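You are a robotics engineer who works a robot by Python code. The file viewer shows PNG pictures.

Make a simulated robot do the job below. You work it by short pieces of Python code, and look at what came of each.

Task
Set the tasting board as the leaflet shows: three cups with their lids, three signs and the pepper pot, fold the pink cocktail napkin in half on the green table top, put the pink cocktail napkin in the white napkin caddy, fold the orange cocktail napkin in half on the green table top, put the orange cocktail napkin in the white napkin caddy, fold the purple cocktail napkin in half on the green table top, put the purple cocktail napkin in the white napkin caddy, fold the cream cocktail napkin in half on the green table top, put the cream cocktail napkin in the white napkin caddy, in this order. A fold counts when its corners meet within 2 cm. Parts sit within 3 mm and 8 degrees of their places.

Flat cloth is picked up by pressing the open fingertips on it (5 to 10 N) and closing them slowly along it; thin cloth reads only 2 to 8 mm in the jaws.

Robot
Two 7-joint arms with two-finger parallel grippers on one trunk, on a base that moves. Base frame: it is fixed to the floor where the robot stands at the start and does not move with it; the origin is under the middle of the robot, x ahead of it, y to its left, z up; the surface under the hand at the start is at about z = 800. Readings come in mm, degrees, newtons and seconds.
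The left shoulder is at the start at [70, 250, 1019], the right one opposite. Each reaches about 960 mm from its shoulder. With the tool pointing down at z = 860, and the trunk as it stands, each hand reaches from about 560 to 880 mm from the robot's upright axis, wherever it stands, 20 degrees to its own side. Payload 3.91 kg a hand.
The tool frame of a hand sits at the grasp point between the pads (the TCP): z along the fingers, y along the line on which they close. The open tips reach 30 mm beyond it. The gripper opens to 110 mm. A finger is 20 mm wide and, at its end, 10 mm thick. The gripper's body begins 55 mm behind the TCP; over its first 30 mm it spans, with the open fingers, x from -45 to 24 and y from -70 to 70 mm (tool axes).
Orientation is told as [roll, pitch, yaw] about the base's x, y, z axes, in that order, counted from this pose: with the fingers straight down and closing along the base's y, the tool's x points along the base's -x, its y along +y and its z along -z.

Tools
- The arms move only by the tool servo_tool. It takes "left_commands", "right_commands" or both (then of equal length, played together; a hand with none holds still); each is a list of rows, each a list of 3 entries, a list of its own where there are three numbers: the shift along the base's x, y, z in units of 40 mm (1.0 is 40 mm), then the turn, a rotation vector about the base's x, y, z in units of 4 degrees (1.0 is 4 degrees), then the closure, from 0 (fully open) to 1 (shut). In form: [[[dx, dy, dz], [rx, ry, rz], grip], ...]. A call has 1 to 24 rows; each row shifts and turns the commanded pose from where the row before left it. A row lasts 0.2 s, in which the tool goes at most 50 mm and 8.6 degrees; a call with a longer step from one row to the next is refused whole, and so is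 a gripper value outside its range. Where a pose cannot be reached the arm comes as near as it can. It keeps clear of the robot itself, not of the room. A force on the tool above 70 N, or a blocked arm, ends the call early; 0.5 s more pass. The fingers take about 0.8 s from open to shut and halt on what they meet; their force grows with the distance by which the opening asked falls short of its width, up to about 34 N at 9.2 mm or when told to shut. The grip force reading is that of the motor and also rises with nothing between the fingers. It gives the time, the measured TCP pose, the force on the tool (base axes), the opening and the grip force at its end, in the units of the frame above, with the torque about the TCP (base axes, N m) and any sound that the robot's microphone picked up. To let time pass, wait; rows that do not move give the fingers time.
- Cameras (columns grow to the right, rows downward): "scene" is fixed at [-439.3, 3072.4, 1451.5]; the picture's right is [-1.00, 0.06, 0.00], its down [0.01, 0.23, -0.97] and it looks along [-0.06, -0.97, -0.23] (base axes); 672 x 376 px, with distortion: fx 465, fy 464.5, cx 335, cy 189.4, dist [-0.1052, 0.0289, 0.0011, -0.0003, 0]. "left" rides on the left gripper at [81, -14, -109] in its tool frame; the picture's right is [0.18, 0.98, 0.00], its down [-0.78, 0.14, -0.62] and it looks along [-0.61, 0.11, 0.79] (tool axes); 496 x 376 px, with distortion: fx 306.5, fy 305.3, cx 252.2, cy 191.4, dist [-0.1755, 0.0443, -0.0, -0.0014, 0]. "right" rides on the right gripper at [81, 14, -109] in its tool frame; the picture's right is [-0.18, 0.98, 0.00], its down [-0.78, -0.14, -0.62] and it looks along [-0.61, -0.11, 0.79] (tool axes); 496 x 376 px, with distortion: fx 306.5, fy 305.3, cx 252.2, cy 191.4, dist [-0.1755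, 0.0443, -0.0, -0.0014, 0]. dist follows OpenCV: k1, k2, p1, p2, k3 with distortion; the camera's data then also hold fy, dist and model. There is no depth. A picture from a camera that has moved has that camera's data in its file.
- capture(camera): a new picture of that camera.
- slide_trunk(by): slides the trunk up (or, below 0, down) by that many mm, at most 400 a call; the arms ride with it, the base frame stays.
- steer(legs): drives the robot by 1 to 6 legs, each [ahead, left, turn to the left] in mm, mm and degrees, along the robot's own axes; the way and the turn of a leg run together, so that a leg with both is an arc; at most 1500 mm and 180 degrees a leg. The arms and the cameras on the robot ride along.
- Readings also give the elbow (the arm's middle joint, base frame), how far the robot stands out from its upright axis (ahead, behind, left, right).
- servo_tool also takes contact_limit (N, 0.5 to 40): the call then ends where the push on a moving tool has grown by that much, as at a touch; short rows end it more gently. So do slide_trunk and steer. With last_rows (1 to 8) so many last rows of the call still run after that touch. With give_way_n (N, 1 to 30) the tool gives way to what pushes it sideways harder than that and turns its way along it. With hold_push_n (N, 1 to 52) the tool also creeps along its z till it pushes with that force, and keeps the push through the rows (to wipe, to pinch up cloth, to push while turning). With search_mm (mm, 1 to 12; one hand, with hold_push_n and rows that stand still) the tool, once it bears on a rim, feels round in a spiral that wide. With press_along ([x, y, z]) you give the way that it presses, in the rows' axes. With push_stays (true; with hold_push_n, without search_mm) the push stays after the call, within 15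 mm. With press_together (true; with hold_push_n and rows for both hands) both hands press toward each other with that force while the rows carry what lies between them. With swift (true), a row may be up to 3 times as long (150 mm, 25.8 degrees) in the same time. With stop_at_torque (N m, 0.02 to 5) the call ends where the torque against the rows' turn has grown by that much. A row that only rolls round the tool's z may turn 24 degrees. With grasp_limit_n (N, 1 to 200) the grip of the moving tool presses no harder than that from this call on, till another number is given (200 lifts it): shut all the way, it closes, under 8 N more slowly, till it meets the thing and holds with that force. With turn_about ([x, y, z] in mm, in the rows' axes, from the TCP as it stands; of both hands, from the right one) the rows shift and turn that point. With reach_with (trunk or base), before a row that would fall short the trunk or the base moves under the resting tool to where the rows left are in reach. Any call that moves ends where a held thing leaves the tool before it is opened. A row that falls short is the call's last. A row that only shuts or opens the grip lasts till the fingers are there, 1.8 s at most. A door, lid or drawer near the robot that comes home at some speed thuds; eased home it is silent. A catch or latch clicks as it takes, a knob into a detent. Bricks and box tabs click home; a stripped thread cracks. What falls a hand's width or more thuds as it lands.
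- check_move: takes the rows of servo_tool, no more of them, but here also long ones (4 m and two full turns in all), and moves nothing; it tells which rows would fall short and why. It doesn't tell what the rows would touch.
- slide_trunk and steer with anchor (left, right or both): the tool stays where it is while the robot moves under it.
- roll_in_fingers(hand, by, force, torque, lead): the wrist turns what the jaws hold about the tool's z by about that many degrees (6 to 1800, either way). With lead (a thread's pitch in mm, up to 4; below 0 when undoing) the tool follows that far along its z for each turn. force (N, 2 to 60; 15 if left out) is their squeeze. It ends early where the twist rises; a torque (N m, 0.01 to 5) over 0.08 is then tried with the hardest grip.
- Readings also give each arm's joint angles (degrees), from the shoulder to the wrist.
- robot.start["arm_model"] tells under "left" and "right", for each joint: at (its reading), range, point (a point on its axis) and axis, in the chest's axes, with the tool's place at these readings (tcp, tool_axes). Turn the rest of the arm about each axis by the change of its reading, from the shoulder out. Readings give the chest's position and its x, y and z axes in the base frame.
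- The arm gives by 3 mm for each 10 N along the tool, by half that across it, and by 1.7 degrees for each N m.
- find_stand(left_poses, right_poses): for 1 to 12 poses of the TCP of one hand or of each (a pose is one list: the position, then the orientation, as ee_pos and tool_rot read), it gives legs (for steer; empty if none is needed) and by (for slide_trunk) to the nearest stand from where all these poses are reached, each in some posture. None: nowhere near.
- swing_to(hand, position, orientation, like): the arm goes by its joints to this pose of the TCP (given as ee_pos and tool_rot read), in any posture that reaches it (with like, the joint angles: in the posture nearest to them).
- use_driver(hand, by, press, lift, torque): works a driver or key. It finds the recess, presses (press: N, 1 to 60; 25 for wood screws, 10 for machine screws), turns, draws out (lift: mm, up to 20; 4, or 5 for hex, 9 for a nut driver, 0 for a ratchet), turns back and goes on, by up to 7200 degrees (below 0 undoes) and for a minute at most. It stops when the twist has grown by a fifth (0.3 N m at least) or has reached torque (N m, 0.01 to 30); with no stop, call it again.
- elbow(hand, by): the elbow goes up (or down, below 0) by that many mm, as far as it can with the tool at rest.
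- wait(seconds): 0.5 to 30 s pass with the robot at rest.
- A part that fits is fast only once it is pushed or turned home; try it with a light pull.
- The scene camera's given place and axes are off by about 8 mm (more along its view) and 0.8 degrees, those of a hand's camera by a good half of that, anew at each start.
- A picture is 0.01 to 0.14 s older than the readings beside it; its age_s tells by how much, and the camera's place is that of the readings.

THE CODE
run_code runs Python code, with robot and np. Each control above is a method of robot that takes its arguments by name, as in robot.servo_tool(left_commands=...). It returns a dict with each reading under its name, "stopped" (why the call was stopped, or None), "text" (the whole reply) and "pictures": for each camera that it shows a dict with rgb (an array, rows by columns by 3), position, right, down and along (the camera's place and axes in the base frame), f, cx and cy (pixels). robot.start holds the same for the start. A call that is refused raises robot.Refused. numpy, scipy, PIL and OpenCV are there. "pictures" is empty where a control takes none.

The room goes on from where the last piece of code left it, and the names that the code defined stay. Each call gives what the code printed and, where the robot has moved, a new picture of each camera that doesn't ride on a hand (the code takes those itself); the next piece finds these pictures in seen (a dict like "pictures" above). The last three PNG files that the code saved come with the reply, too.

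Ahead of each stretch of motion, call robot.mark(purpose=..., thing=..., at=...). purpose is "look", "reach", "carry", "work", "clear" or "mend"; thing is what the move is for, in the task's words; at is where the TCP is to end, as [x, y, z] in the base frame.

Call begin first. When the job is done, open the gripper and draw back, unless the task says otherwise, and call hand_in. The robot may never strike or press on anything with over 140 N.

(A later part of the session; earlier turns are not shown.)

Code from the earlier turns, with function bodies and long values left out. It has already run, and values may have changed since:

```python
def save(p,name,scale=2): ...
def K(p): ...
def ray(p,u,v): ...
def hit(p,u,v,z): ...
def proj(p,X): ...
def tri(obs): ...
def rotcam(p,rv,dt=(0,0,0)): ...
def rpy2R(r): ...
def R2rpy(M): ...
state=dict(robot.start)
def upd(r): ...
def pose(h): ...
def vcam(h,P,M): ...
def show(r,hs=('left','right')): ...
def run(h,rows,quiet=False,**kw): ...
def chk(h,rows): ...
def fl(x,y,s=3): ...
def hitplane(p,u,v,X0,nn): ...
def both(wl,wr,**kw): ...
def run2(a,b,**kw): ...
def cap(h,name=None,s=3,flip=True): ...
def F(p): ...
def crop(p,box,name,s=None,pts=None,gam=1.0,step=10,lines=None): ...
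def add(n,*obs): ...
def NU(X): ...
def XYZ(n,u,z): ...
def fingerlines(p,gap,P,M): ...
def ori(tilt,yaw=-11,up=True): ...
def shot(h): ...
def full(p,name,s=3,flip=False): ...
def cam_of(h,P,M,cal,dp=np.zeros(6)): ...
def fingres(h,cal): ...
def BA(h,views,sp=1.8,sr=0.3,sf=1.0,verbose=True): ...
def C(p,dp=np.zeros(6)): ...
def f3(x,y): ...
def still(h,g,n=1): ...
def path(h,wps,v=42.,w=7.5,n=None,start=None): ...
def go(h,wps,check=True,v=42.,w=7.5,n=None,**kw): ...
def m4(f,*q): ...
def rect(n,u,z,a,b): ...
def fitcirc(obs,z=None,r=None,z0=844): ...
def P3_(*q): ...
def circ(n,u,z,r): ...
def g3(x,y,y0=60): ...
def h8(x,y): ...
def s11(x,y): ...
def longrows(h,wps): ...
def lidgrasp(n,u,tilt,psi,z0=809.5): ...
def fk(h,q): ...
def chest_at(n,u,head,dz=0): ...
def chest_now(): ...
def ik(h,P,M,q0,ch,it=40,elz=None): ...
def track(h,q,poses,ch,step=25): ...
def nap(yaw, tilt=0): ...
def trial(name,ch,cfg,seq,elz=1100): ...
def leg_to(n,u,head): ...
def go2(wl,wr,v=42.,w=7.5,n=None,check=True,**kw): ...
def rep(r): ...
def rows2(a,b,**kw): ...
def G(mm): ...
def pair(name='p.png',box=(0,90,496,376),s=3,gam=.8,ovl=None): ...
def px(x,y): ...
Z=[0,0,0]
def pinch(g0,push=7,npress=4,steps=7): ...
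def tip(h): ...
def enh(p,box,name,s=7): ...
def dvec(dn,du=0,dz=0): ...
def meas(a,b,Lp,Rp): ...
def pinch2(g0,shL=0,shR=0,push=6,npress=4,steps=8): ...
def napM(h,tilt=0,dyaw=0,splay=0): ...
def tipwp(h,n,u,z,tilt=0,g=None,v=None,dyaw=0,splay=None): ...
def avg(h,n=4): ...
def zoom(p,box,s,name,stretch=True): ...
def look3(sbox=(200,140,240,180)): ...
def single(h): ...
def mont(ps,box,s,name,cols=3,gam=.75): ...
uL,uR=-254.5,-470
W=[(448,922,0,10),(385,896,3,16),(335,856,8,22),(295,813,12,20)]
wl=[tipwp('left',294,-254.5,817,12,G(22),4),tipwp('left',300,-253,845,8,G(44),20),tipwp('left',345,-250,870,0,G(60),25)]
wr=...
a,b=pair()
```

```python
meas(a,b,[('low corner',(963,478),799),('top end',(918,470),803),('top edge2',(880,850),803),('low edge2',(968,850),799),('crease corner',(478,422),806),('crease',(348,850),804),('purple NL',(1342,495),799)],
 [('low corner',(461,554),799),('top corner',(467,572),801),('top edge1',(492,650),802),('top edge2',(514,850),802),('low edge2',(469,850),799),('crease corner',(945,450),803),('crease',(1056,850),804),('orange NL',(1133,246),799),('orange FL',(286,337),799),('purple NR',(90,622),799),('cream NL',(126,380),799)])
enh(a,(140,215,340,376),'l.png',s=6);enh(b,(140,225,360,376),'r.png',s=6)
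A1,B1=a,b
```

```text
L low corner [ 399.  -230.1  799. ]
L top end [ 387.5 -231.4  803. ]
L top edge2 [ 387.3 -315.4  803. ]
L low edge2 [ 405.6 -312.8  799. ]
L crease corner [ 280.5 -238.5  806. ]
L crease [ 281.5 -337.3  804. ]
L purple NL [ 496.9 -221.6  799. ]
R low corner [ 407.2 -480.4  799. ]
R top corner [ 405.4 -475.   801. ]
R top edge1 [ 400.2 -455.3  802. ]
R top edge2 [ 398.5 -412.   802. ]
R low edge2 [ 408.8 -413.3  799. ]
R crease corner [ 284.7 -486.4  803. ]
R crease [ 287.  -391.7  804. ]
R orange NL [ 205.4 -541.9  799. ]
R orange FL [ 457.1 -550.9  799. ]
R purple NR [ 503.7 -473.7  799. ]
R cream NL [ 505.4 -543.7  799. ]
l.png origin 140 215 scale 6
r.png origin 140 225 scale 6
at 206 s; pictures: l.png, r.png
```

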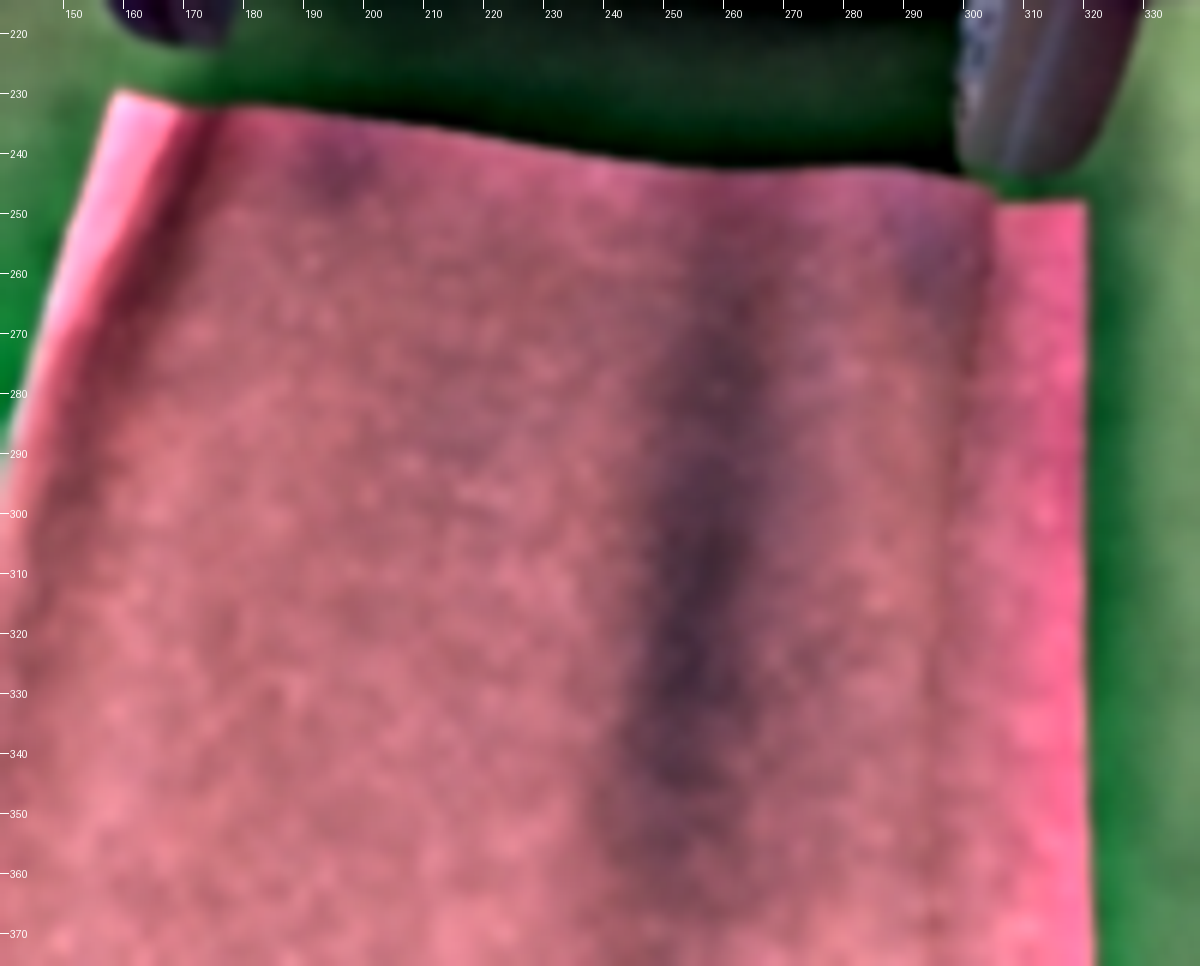

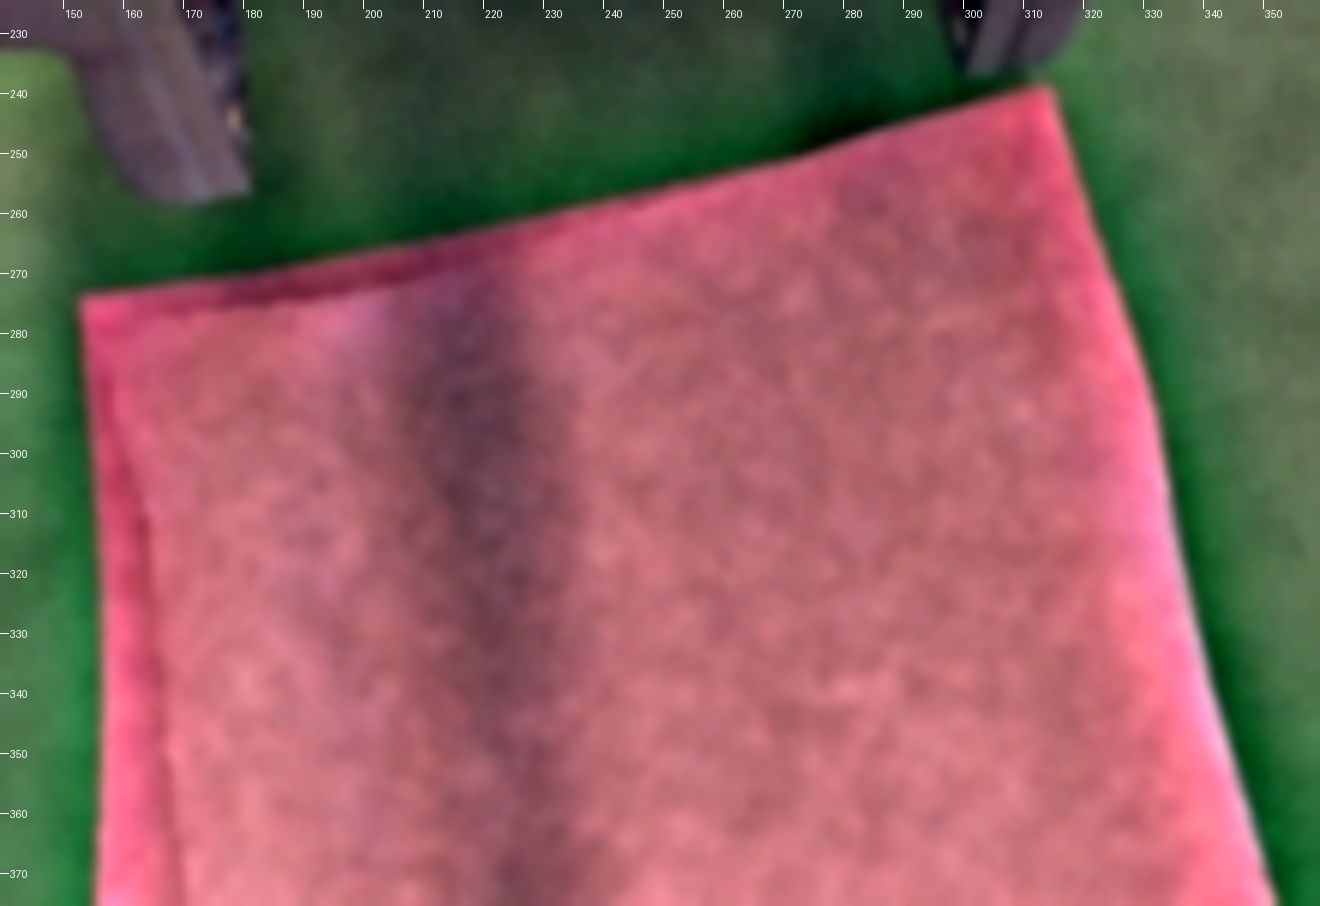

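```python
robot.mark(purpose='work',thing='fold the pink cocktail napkin',at=list(map(float,tipwp('left',348,-252,802,0)[0])))
g=G(40)
r=go2([tipwp('left',334,-252,820,0,g,25),tipwp('left',334,-252,804,0,g,10)],[tipwp('right',338,-468,822,0,g,25),tipwp('right',338,-468,806,0,g,10)])
L=[[Z,Z,g]]*5+[[dvec(14/3),Z,g]]*3+[[Z,Z,g]];R=[[Z,Z,g]]*5+[[dvec(5/3),Z,g]]*3+[[Z,Z,g]]
r=rows2(L,R,hold_push_n=4)
a,b=pair()
print(tip('left'),tip('right'))
```

```text
t 207.7 stopped None
  left [ 334.  -250.2  833.9] [-0.2, 3.9, 79.2] F [-0.4  0.1 -0.5] gap 40.3 gf 0.0 elb [ 292.  132. 1031.] J [ 92.  14. -91. 102. -89.  85.  -2.]
  right [ 337.6 -469.8  836.2] [-0.2, 4.3, -101.2] F [-0.3  0.1  0.1] gap 40.0 gf 0.1 elb [ 123. -787. 1035.] J [ 95.  60. -94. 118. -86.  85. -32.]
t 209.7 stopped None
  left [ 347.2 -250.7  830.5] [0.1, 3.9, 79.3] F [-1.9 -0.3  3.6] gap 40.7 gf 0.4 elb [ 294.  130. 1028.] J [ 91.  14. -91. 100. -89.  85.  -5.]
  right [ 342.8 -469.9  833.5] [-0.1, 4.2, -101.3] F [-2.3 -0.2  5.5] gap 39.6 gf 0.0 elb [ 125. -785. 1034.] J [ 94.  60. -94. 117. -86.  85. -32.]
[ 347.2 -252.7  800.6] [ 342.7 -467.7  803.6]
at 210 s; pictures: scene, l.png, r.png
```

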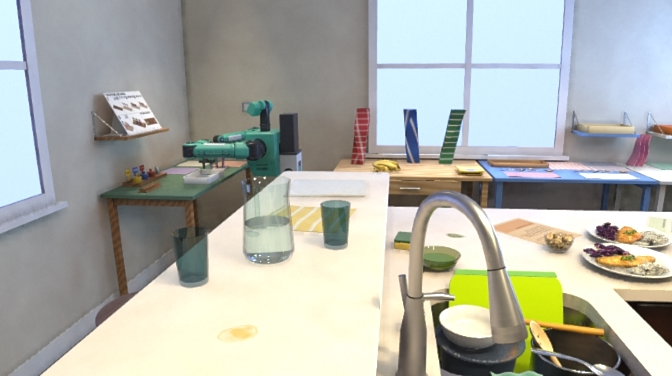

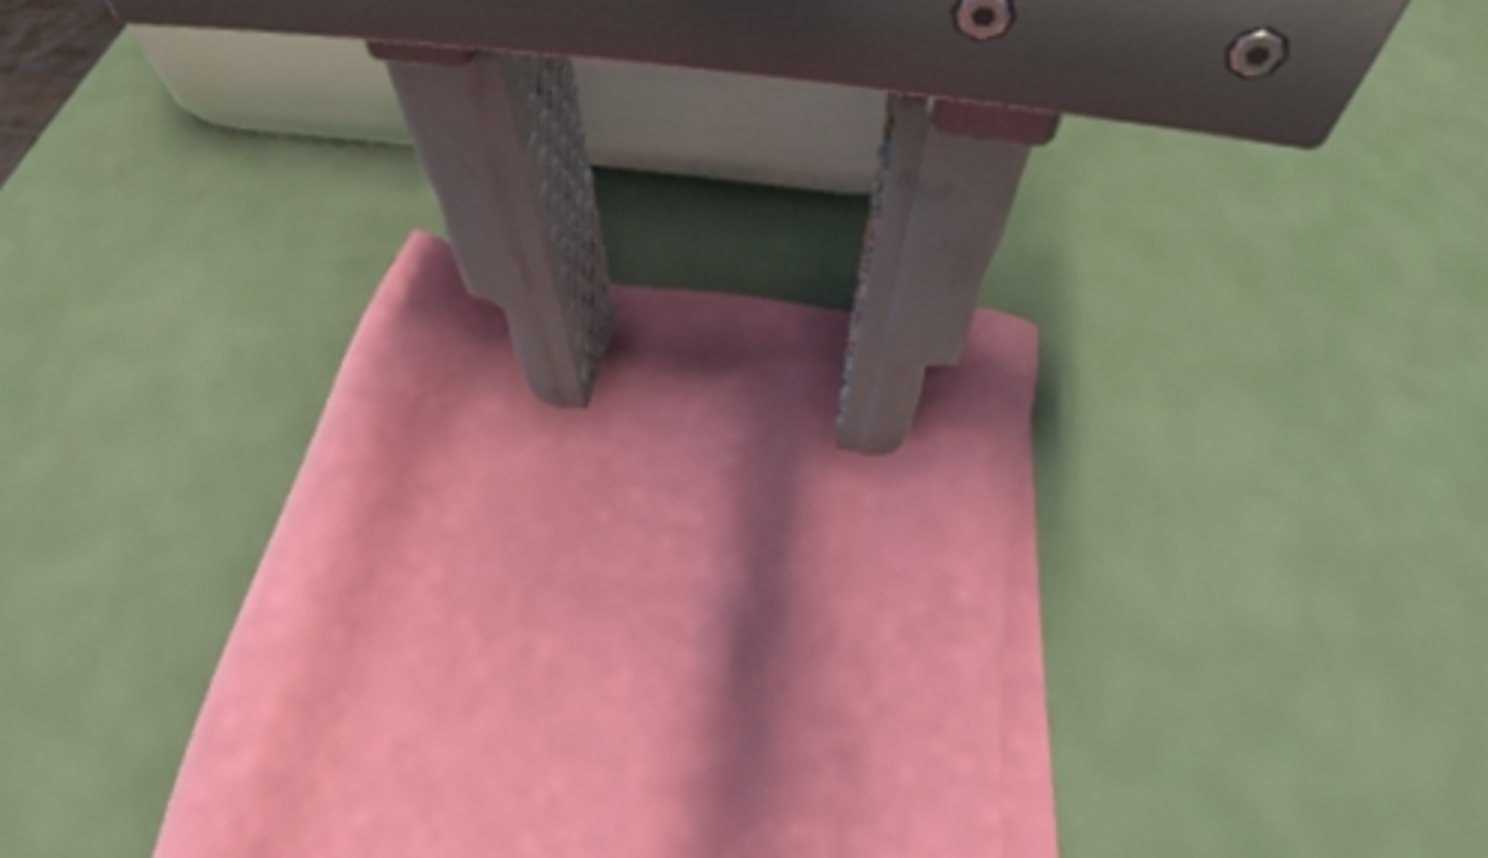

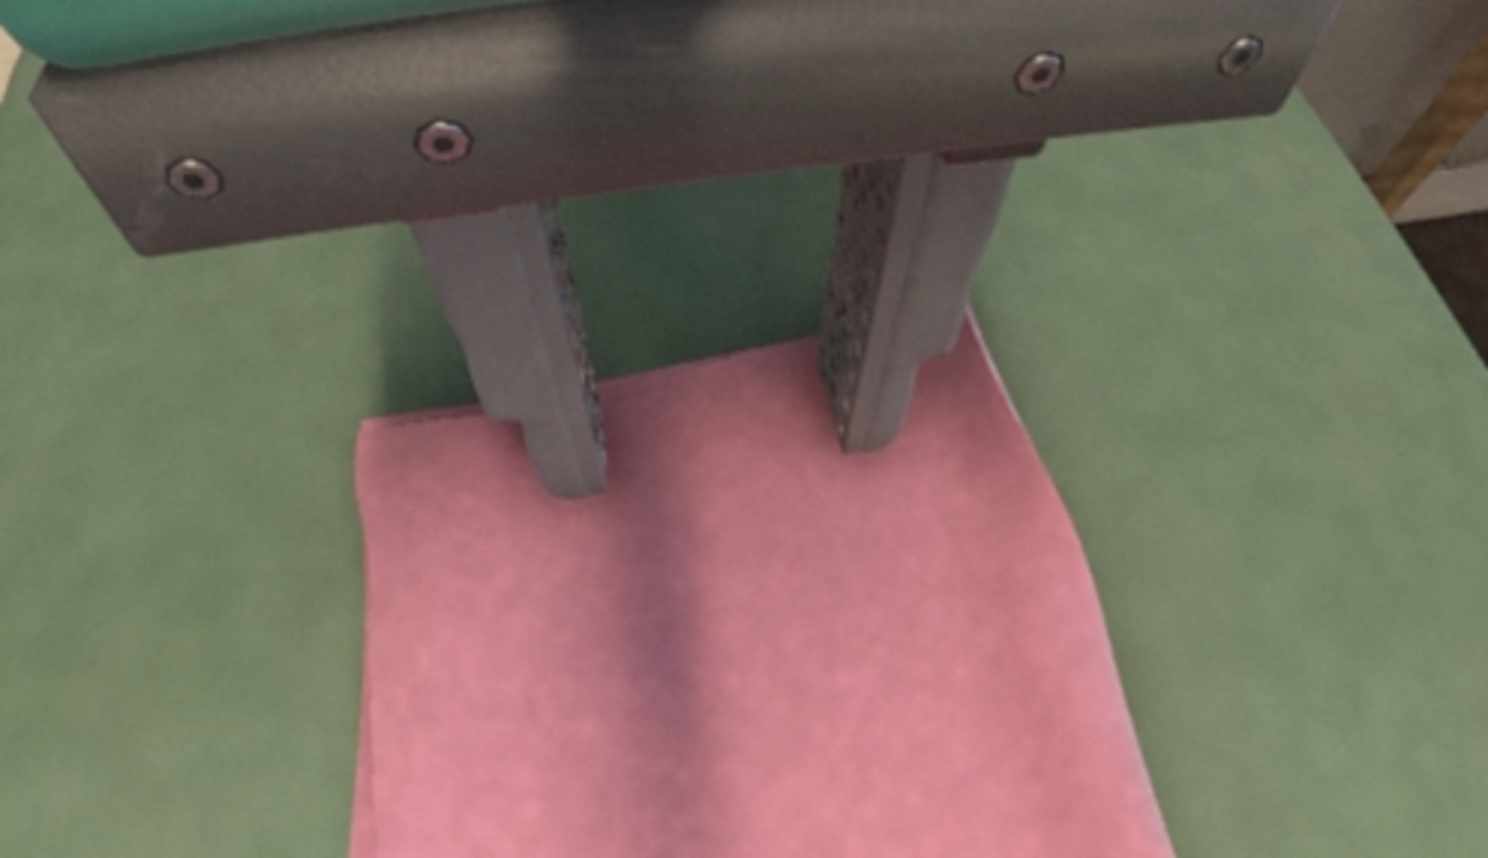

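```python
robot.mark(purpose='clear',thing='pink cocktail napkin',at=list(map(float,tipwp('left',305,-254,855,0)[0])))
g=G(44)
r=go2([tipwp('left',347,-252.5,825,0,G(40),20),tipwp('left',305,-254,855,0,g,25)],[tipwp('right',343,-468,827,0,G(40),20),tipwp('right',305,-468,855,0,g,25)])
upd(robot.wait(seconds=1.0))
a,b=pair()
```

```text
t 211.1 stopped None
  left [ 305.1 -251.8  883.5] [-0.5, 4.2, 78.7] F [-0.6 -0.1 -0.3] gap 43.7 gf 0.1 elb [ 291.  134. 1057.] J [ 95.  14. -87. 106. -85.  88.   1.]
  right [ 305.  -469.9  883.3] [0.4, 3.9, -100.8] F [-0.5  0.3  0.1] gap 42.9 gf 0.2 elb [ 106. -797. 1048.] J [ 98.  63. -90. 124. -82.  90. -29.]
at 212 s; pictures: scene, l.png, r.png
```

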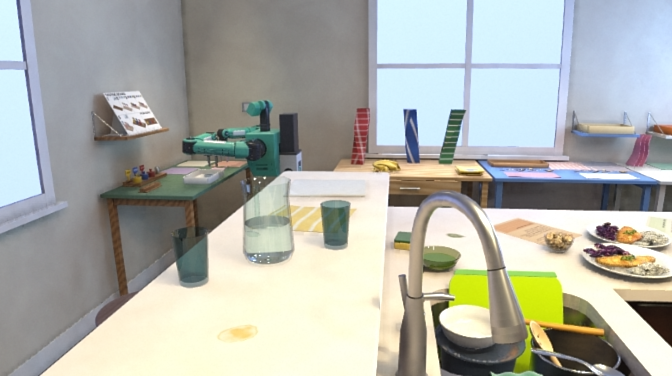

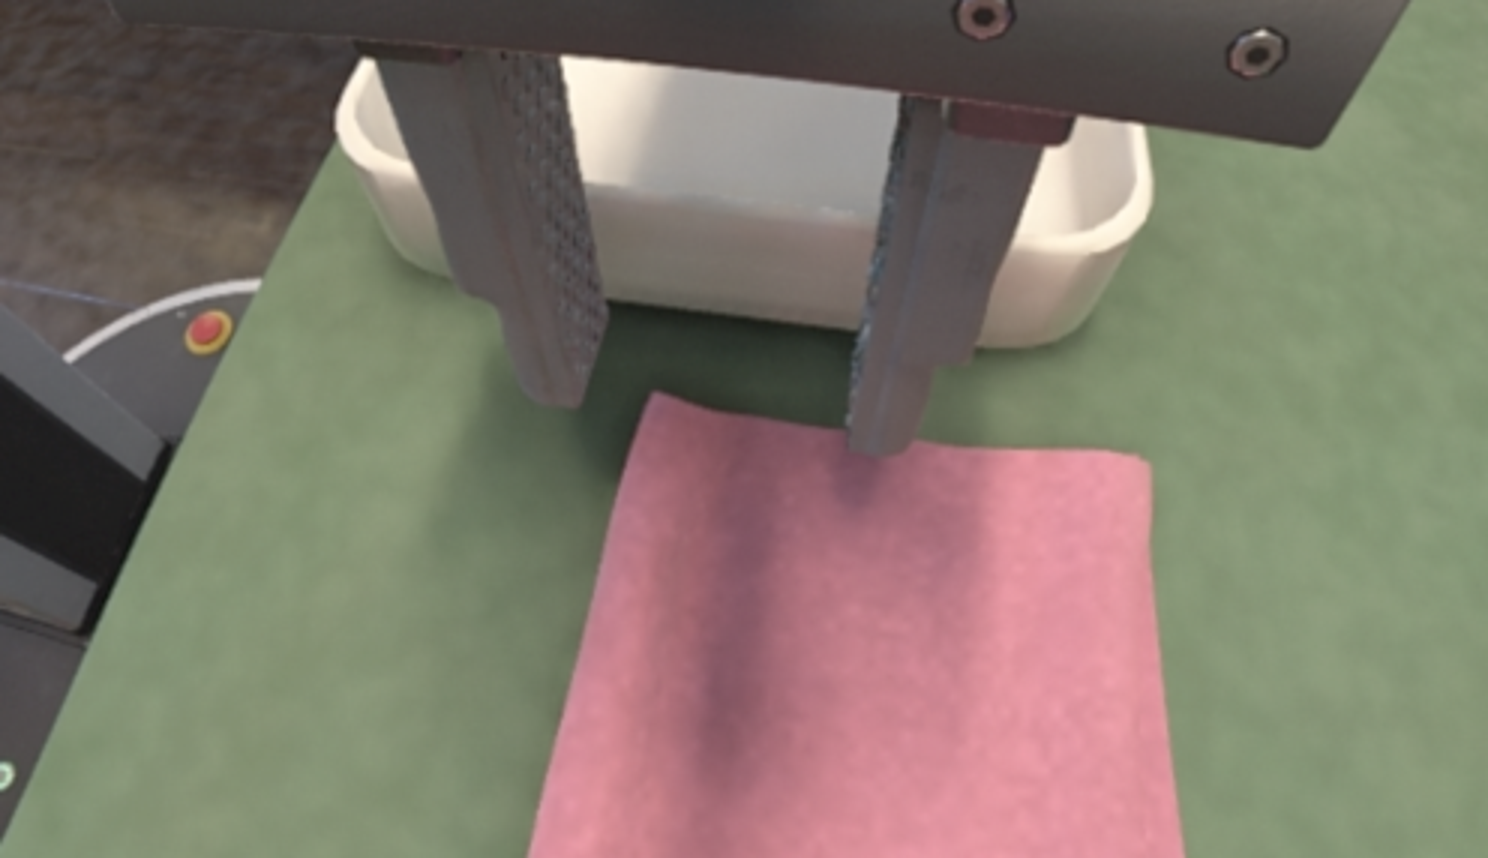

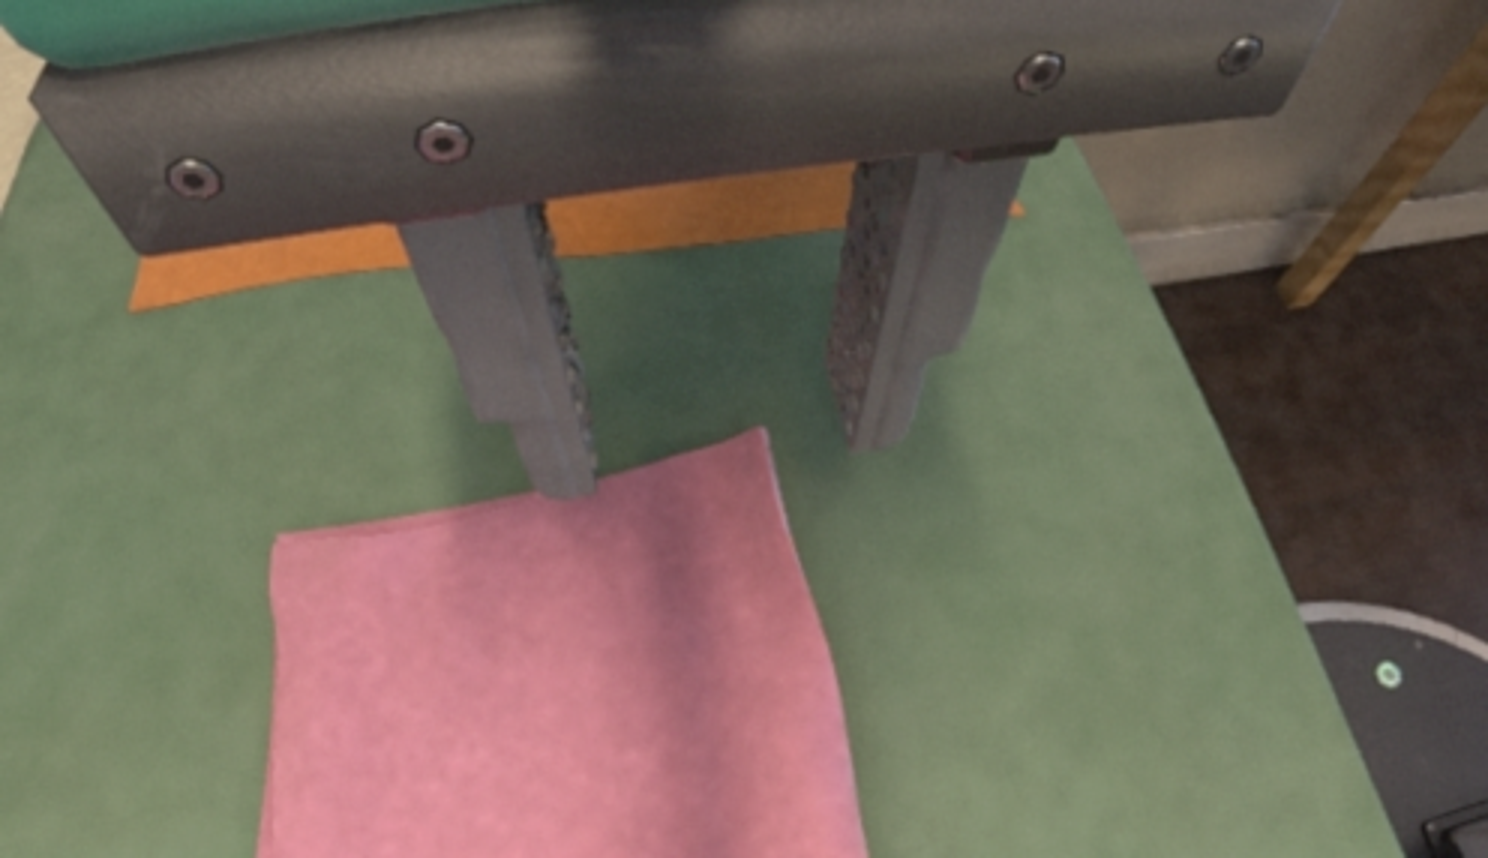

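```python
meas(a,b,[('top end',(1151,465),803),('edge2',(1186,850),799),('crease corner',(654,393),810),('crease1',(615,500),806),('crease',(530,850),804)],
 [('low corner',(277,536),799),('top corner',(272,560),801),('low edge2',(258,850),799),('crease corner',(765,428),806),('crease1',(800,560),804),('crease2',(836,680),804),('crease',(868,850),804)])
ch=chest_now()
def sim(h,W,ch,q=None):
    q=np.array(state[h+'_joint angles']) if q is None else q
    out=track(h,q,[w[:2] for w in W],ch)
    for w,o in zip(W,out): print(h,NU(w[0]).round(),'J',o[0].round(),'err',round(o[1],1),'elb',o[2].round(),'margin',round(o[3]),'umin',round(o[4]))
    return out[-1][0]
for d,seq in(('toward',[(295,985,0),(372,985,0),(372,925,0),(330,895,3),(240,815,8)]),('away',[(295,985,0),(218,985,0),(218,925,0),(260,895,-3),(350,815,-8)])):
    print(d)
    for h,u0,u1 in(('left',-254,54),('right',-468,-160)):
        sim(h,[tipwp(h,295,u0,803,0),tipwp(h,295,u0,985,0)]+[tipwp(h,n,u1,z,t) for n,z,t in seq[1:]],ch)
```

```text
L top end [ 399.1 -234.7  803. ]
L edge2 [ 405.2 -314.   799. ]
L crease corner [ 286.8 -237.5  810. ]
L crease1 [ 283.2 -261.9  806. ]
L crease [ 282.5 -331.8  804. ]
R low corner [ 407.8 -480.1  799. ]
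R top corner [ 407.7 -473.6  801. ]
R low edge2 [ 409.3 -412.2  799. ]
R crease corner [ 291.3 -486.8  806. ]
R crease1 [ 289.6 -455.3  804. ]
R crease2 [ 287.6 -428.9  804. ]
R crease [ 288.7 -395.8  804. ]
toward
left [ 295. -252.  833.] J [ 92.  14. -91. 108. -89.  85.   3.] err 0.0 elb [ 294.  132. 1029.] margin 28 umin 132
left [ 295. -252. 1015.] J [105.  13. -79. 101. -72.  97.   1.] err 0.0 elb [ 281.  123. 1126.] margin 18 umin 123
left [ 372.   56. 1015.] J [101.  50. -76. 104. -75. 106. -33.] err 0.0 elb [ 164.  347. 1075.] margin 9 umin 146
left [372.  56. 955.] J [ 96.  52. -78. 108. -79. 101. -33.] err 0.0 elb [ 158.  356. 1050.] margin 10 umin 351
left [328.  56. 925.] J [ 94.  58. -79. 119. -82.  97. -29.] err 0.0 elb [ 130.  379. 1037.] margin 15 umin 364
left [236.  56. 845.] J [ 86.  67. -83. 139. -95.  87. -19.] err 0.0 elb [  72.  412. 1009.] margin 5 umin 387
right [ 295. -470.  833.] J [ 94.  64. -94. 125. -87.  85. -28.] err 0.0 elb [ 102. -799. 1030.] margin 19 umin -799
right [ 295. -470. 1015.] J [110.  60. -83. 118. -67. 103. -28.] err 0.0 elb [ 111. -786. 1095.] margin 12 umin -799
right [ 372. -162. 1015.] J [109.  15. -87.  90. -71.  94. -12.] err 0.0 elb [ 277. -529. 1147.] margin 14 umin -772
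right [ 372. -162.  955.] J [105.  15. -90.  94. -75.  89. -11.] err 0.0 elb [ 285. -534. 1118.] margin 23 umin -534
right [ 328. -162.  925.] J [104.  17. -91. 104. -79.  85.  -2.] err 0.0 elb [ 284. -544. 1114.] margin 27 umin -544
right [ 236. -162.  845.] J [101.  15. -98. 122. -92.  79.  17.] err 0.0 elb [ 291. -532. 1093.] margin 22 umin -545
away
left [ 295. -252.  833.] J [ 92.  14. -91. 108. -89.  85.   3.] err 0.0 elb [ 294.  132. 1029.] margin 28 umin 132
left [ 295. -252. 1015.] J [105.  13. -79. 101. -72.  97.   1.] err 0.0 elb [ 281.  123. 1126.] margin 18 umin 123
left [ 218.   56. 1015.] J [103.  61. -69. 129. -63. 106. -17.] err 0.0 elb [ 100.  394. 1070.] margin 9 umin 146
left [218.  56. 955.] J [ 96.  64. -73. 134. -70. 101. -18.] err 0.0 elb [  90.  403. 1046.] margin 10 umin 397
left [262.  56. 925.] J [ 92.  61. -76. 127. -75. 100. -23.] err 0.0 elb [ 109.  392. 1032.] margin 13 umin 392
left [354.  56. 845.] J [ 85.  53. -82. 109. -82.  96. -34.] err 0.0 elb [ 154.  361. 1000.] margin 16 umin 361
right [ 295. -470.  833.] J [ 94.  64. -94. 125. -87.  85. -28.] err 0.0 elb [ 102. -799. 1030.] margin 19 umin -799
right [ 295. -470. 1015.] J [110.  60. -83. 118. -67. 103. -28.] err 0.0 elb [ 111. -786. 1095.] margin 12 umin -799
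right [ 218. -162. 1015.] J [114.  17. -84. 114. -64.  88.   9.] err 0.0 elb [ 261. -543. 1181.] margin 14 umin -775
right [ 218. -162.  955.] J [110.  17. -88. 118. -70.  84.  11.] err 0.0 elb [ 272. -542. 1153.] margin 26 umin -543
right [ 262. -162.  925.] J [106.  17. -91. 112. -72.  83.   4.] err 0.0 elb [ 281. -546. 1124.] margin 28 umin -546
right [ 354. -162.  845.] J [ 97.  15. -96.  95. -75.  82. -11.] err 0.0 elb [ 295. -535. 1063.] margin 32 umin -545
at 212 s; pictures: none, as the robot has not moved
```

```python
robot.mark(purpose='reach',thing='pink cocktail napkin',at=list(map(float,tipwp('left',285,-254,801,0)[0])))
g0=30;g=G(g0)
r=go2([tipwp('left',285,-254,822,0,g,22),tipwp('left',285,-254,804,0,g,10)],[tipwp('right',291,-467.5,824,0,g,22),tipwp('right',291,-467.5,806.5,0,g,10)])
r=pinch2(g0,14,14,push=6,npress=4,steps=6)
a,b=pair()
print(tip('left'),tip('right'))
```

```text
t 213.3 stopped None
  left [ 284.9 -251.9  834.2] [0.2, 3.6, 78.8] F [-0.4  0.  -0.3] gap 31.4 gf 0.1 elb [ 292.  131. 1031.] J [ 92.  14. -91. 110. -89.  86.   4.]
  right [ 290.9 -469.6  836.5] [-0.2, 3.9, -100.8] F [-0.5  0.3  0.1] gap 30.7 gf 0.0 elb [ 100. -801. 1030.] J [ 94.  64. -92. 126. -86.  86. -28.]
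t 215.9 stopped None
  left [ 297.1 -252.7  831.1] [0.3, 4.1, 78.7] F [-3.7 -0.1  5.5] gap 1.9 gf 32.4 elb [ 292.  132. 1027.] J [ 91.  14. -91. 107. -89.  85.   2.]
  right [ 303.2 -468.8  833.3] [-0.1, 3.8, -101.0] F [-4.9 -1.3  7.8] gap 1.9 gf 33.4 elb [ 108. -796. 1028.] J [ 93.  63. -92. 124. -87.  86. -29.]
[ 296.9 -254.8  801.2] [ 303.2 -466.8  803.4]
at 216 s; pictures: scene, l.png, r.png
```

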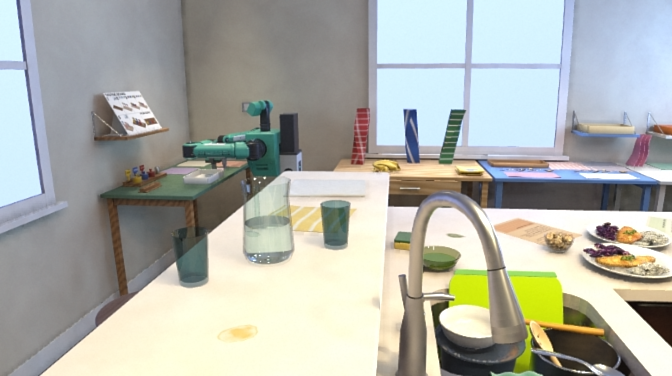

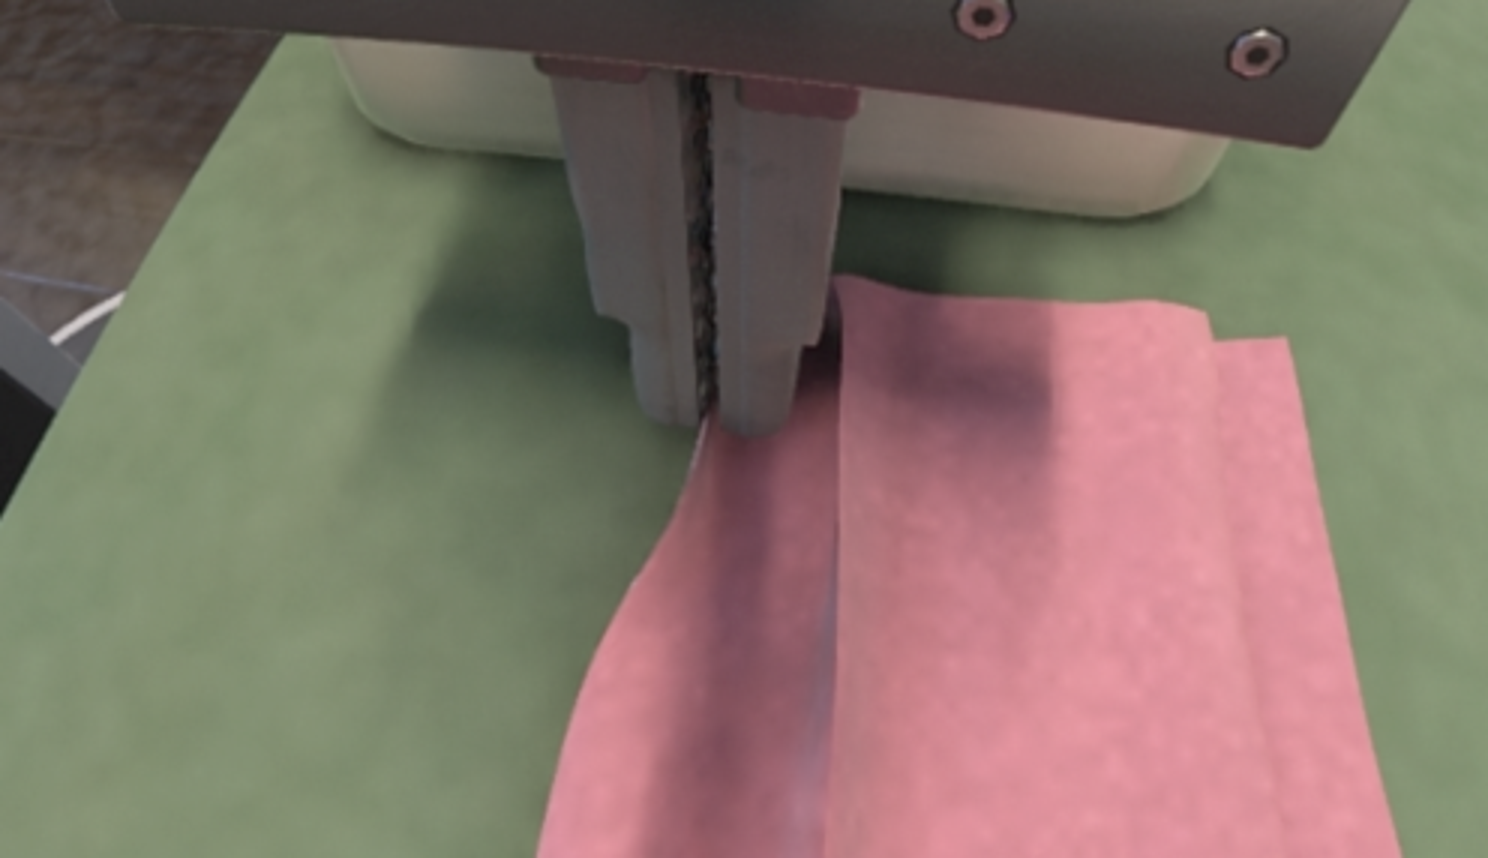

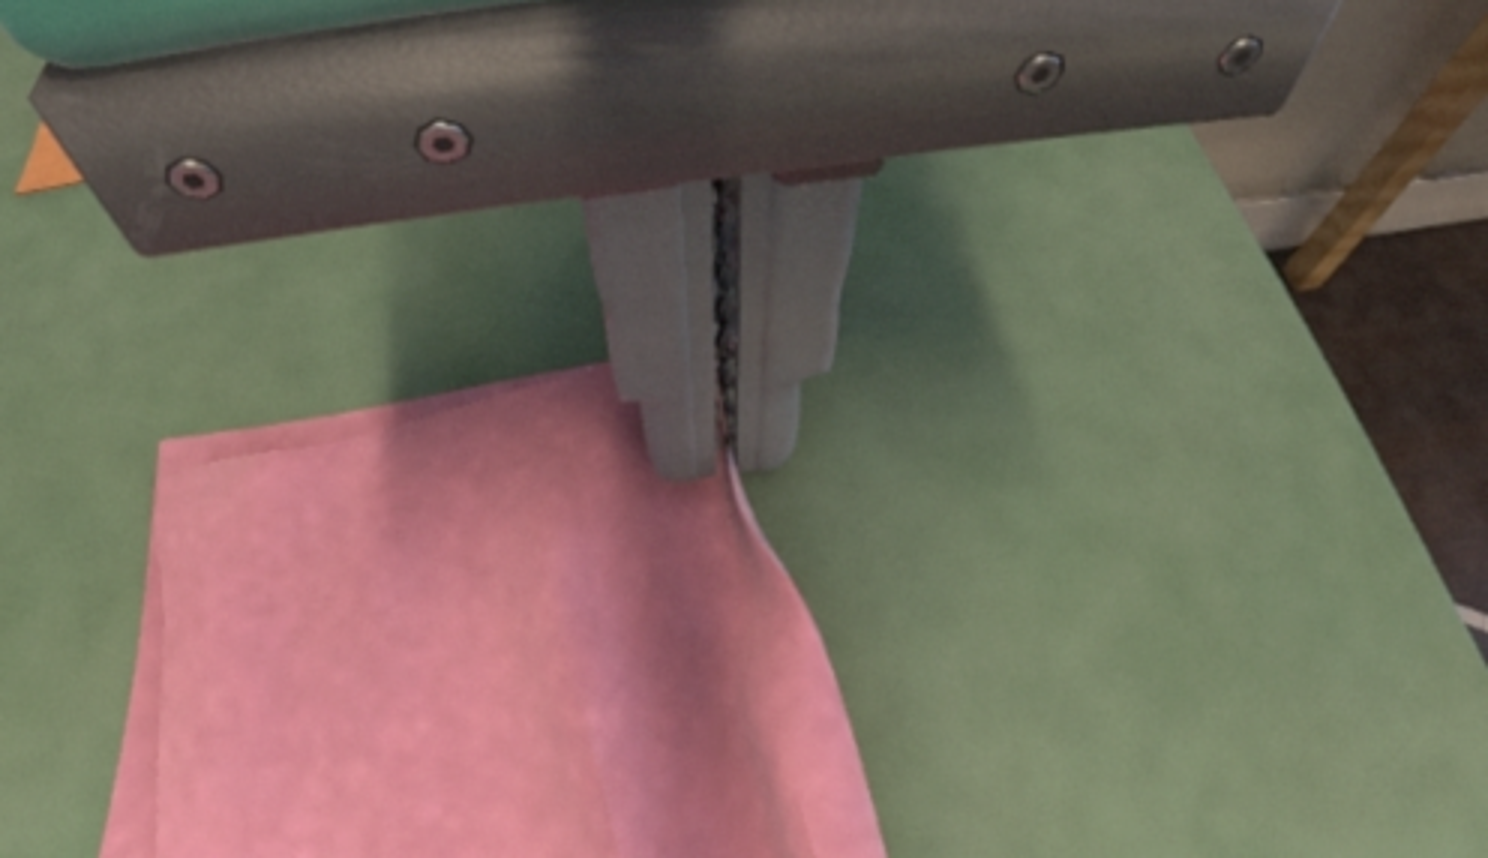

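```python
meas(a,b,[('top end',(1208,315),806),('low corner',(1286,338),799),('low edge2',(1402,850),799),('top edge2',(1282,850),803)],
 [('low corner',(160,440),799),('low edge2',(102,850),799),('top edge2',(158,850),803)])
robot.mark(purpose='carry',thing='pink cocktail napkin',at=list(map(float,tipwp('left',240,54,818,8)[0])))
r=go2([tipwp('left',303,-254,832,0,1.0,14)],[tipwp('right',306,-468,834,0,1.0,14)])
a,b=pair()
```

```text
L top end [ 379.9 -232.1  806. ]
L low corner [ 398.4 -230.   799. ]
L low edge2 [ 405.4 -315.4  799. ]
L top edge2 [ 385.1 -317.1  803. ]
R low corner [ 407.6 -481.1  799. ]
R low edge2 [ 409.3 -410.3  799. ]
R top edge2 [ 397.7 -409.2  803. ]
t 217.1 stopped None
  left [ 305.6 -251.2  860.3] [-0.1, 3.8, 79.2] F [-0.3 -1.  -0.3] gap 1.9 gf 31.9 elb [ 292.  133. 1043.] J [ 94.  14. -89. 106. -87.  87.   2.]
  right [ 307.1 -469.7  861.3] [-0.1, 3.9, -100.9] F [-0.3  1.  -0.2] gap 1.9 gf 34.1 elb [ 108. -796. 1037.] J [ 95.  63. -90. 123. -84.  89. -29.]
at 217 s; pictures: scene, l.png, r.png
```

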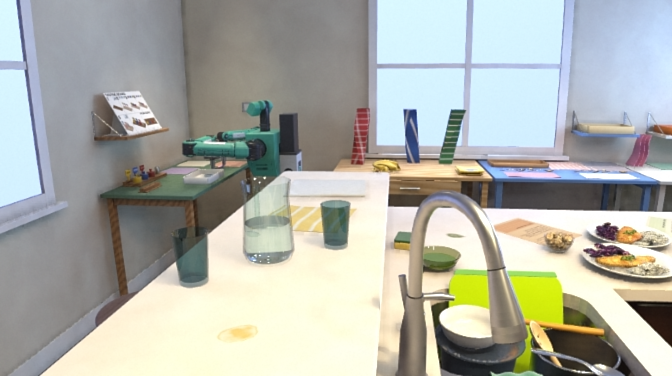

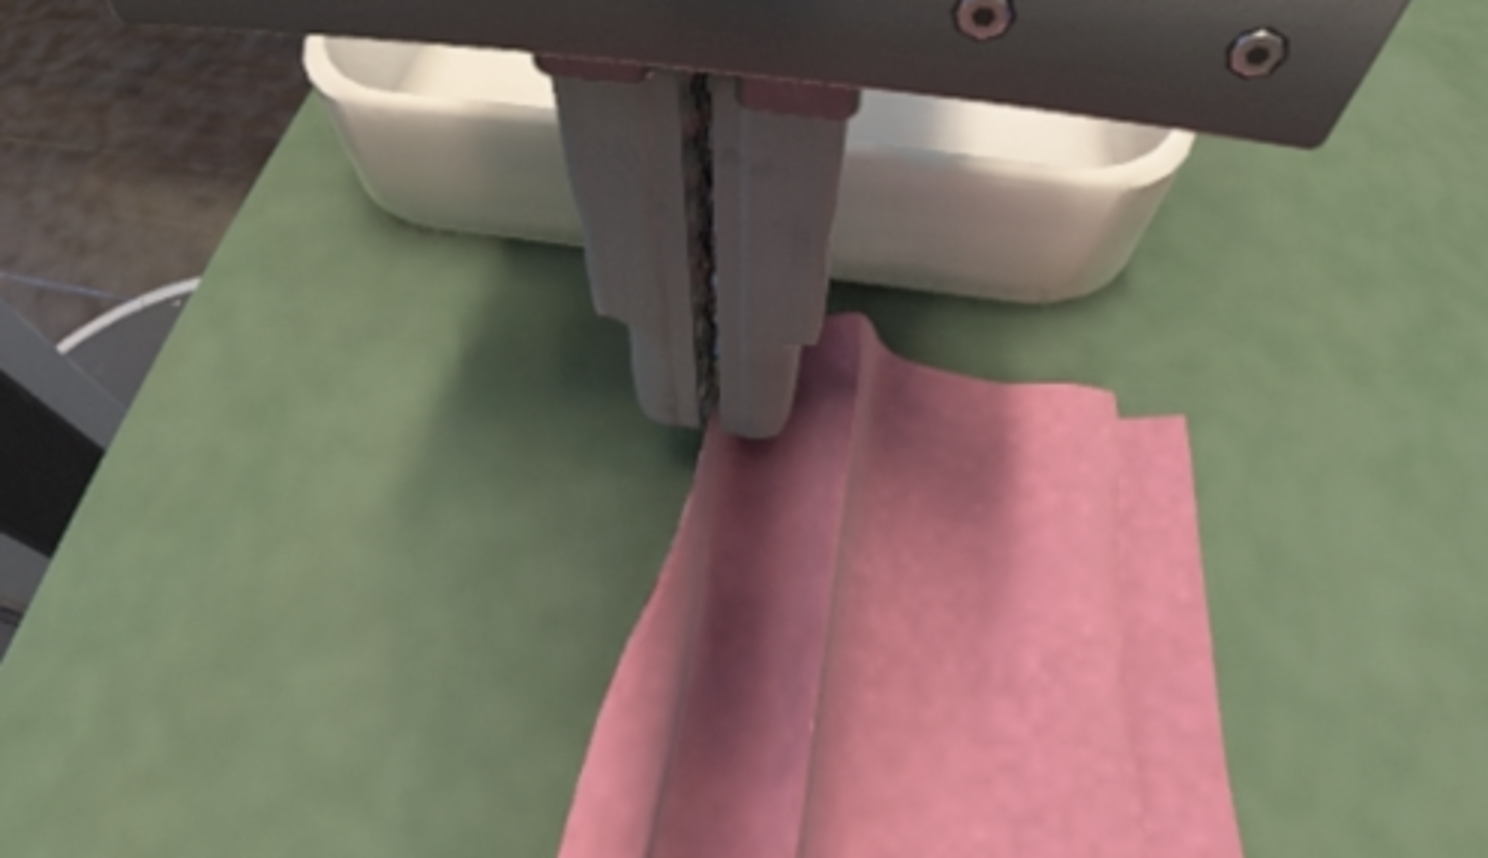

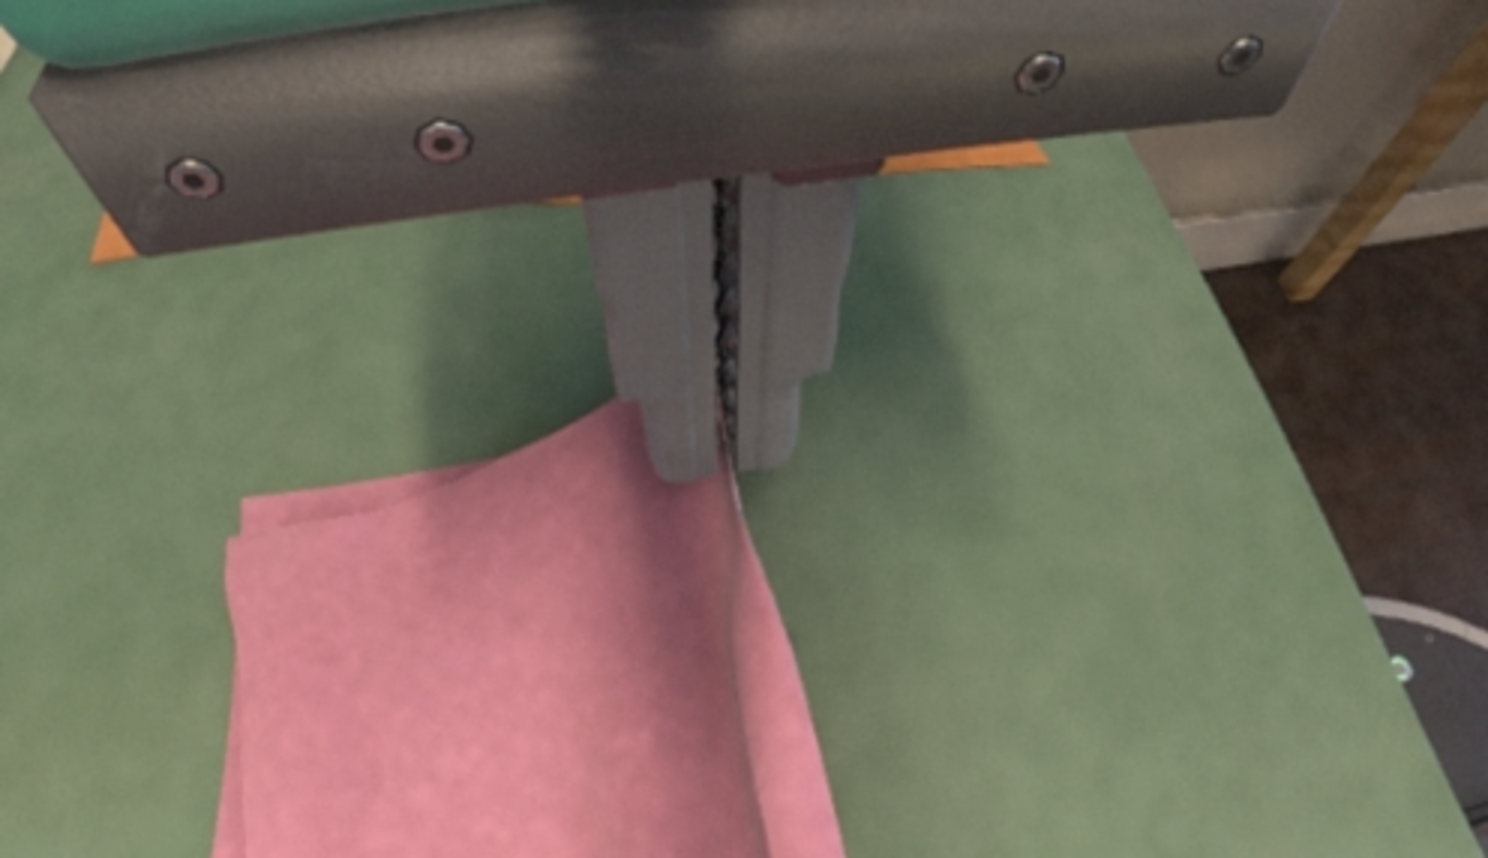

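```python
wl=[tipwp('left',325,-254,900,0,1.0,26),tipwp('left',345,-245,965,0,1.0,30),tipwp('left',352,-190,985,0,1.0,32),tipwp('left',358,-10,985,0,1.0,32),tipwp('left',358,51,975,0,1.0,22)]
def shiftwp(h,W,du,dn=0,dz=0):
    out=[]
    for P,M,g,v in W:
        t=NU(P+30*M[:,2]);out.append((t,g,v))
    return out
def both(W,sp,g=1.0,dzR=0,dnR=0):
    wl=[tipwp('left',n,u+sp/2,z,t,g if len(w)<6 else w[5],v) for w in W for n,u,z,t,v in [w[:5]]]
    wr=[tipwp('right',n+dnR,u-sp/2,z+dzR,t,g if len(w)<6 else w[5],v) for w in W for n,u,z,t,v in [w[:5]]]
    return wl,wr
sp=213.5
W=[(325,-361,900,0,26),(345,-352,965,0,30),(352,-297,985,0,32),(358,-117,985,0,32),(358,-57,972,0,22)]
r=go2(*both(W,sp,dzR=2))
import time;time.sleep(1.0)
a,b=pair()
```

```text
t 221.7 stopped None
  left [ 357.8   51.7 1001.9] [-0.1, 3.9, 79.2] F [-0.6 -0.3 -0.3] gap 1.9 gf 31.4 elb [ 157.  352. 1070.] J [100.  52. -76. 108. -75. 105. -30.]
  right [ 358.9 -166.  1004.5] [-0.1, 4.0, -100.9] F [-0.2  0.6  0.1] gap 1.9 gf 34.1 elb [ 277. -538. 1141.] J [108.  16. -86.  94. -71.  94.  -9.]
at 222 s; pictures: scene, l.png, r.png
```

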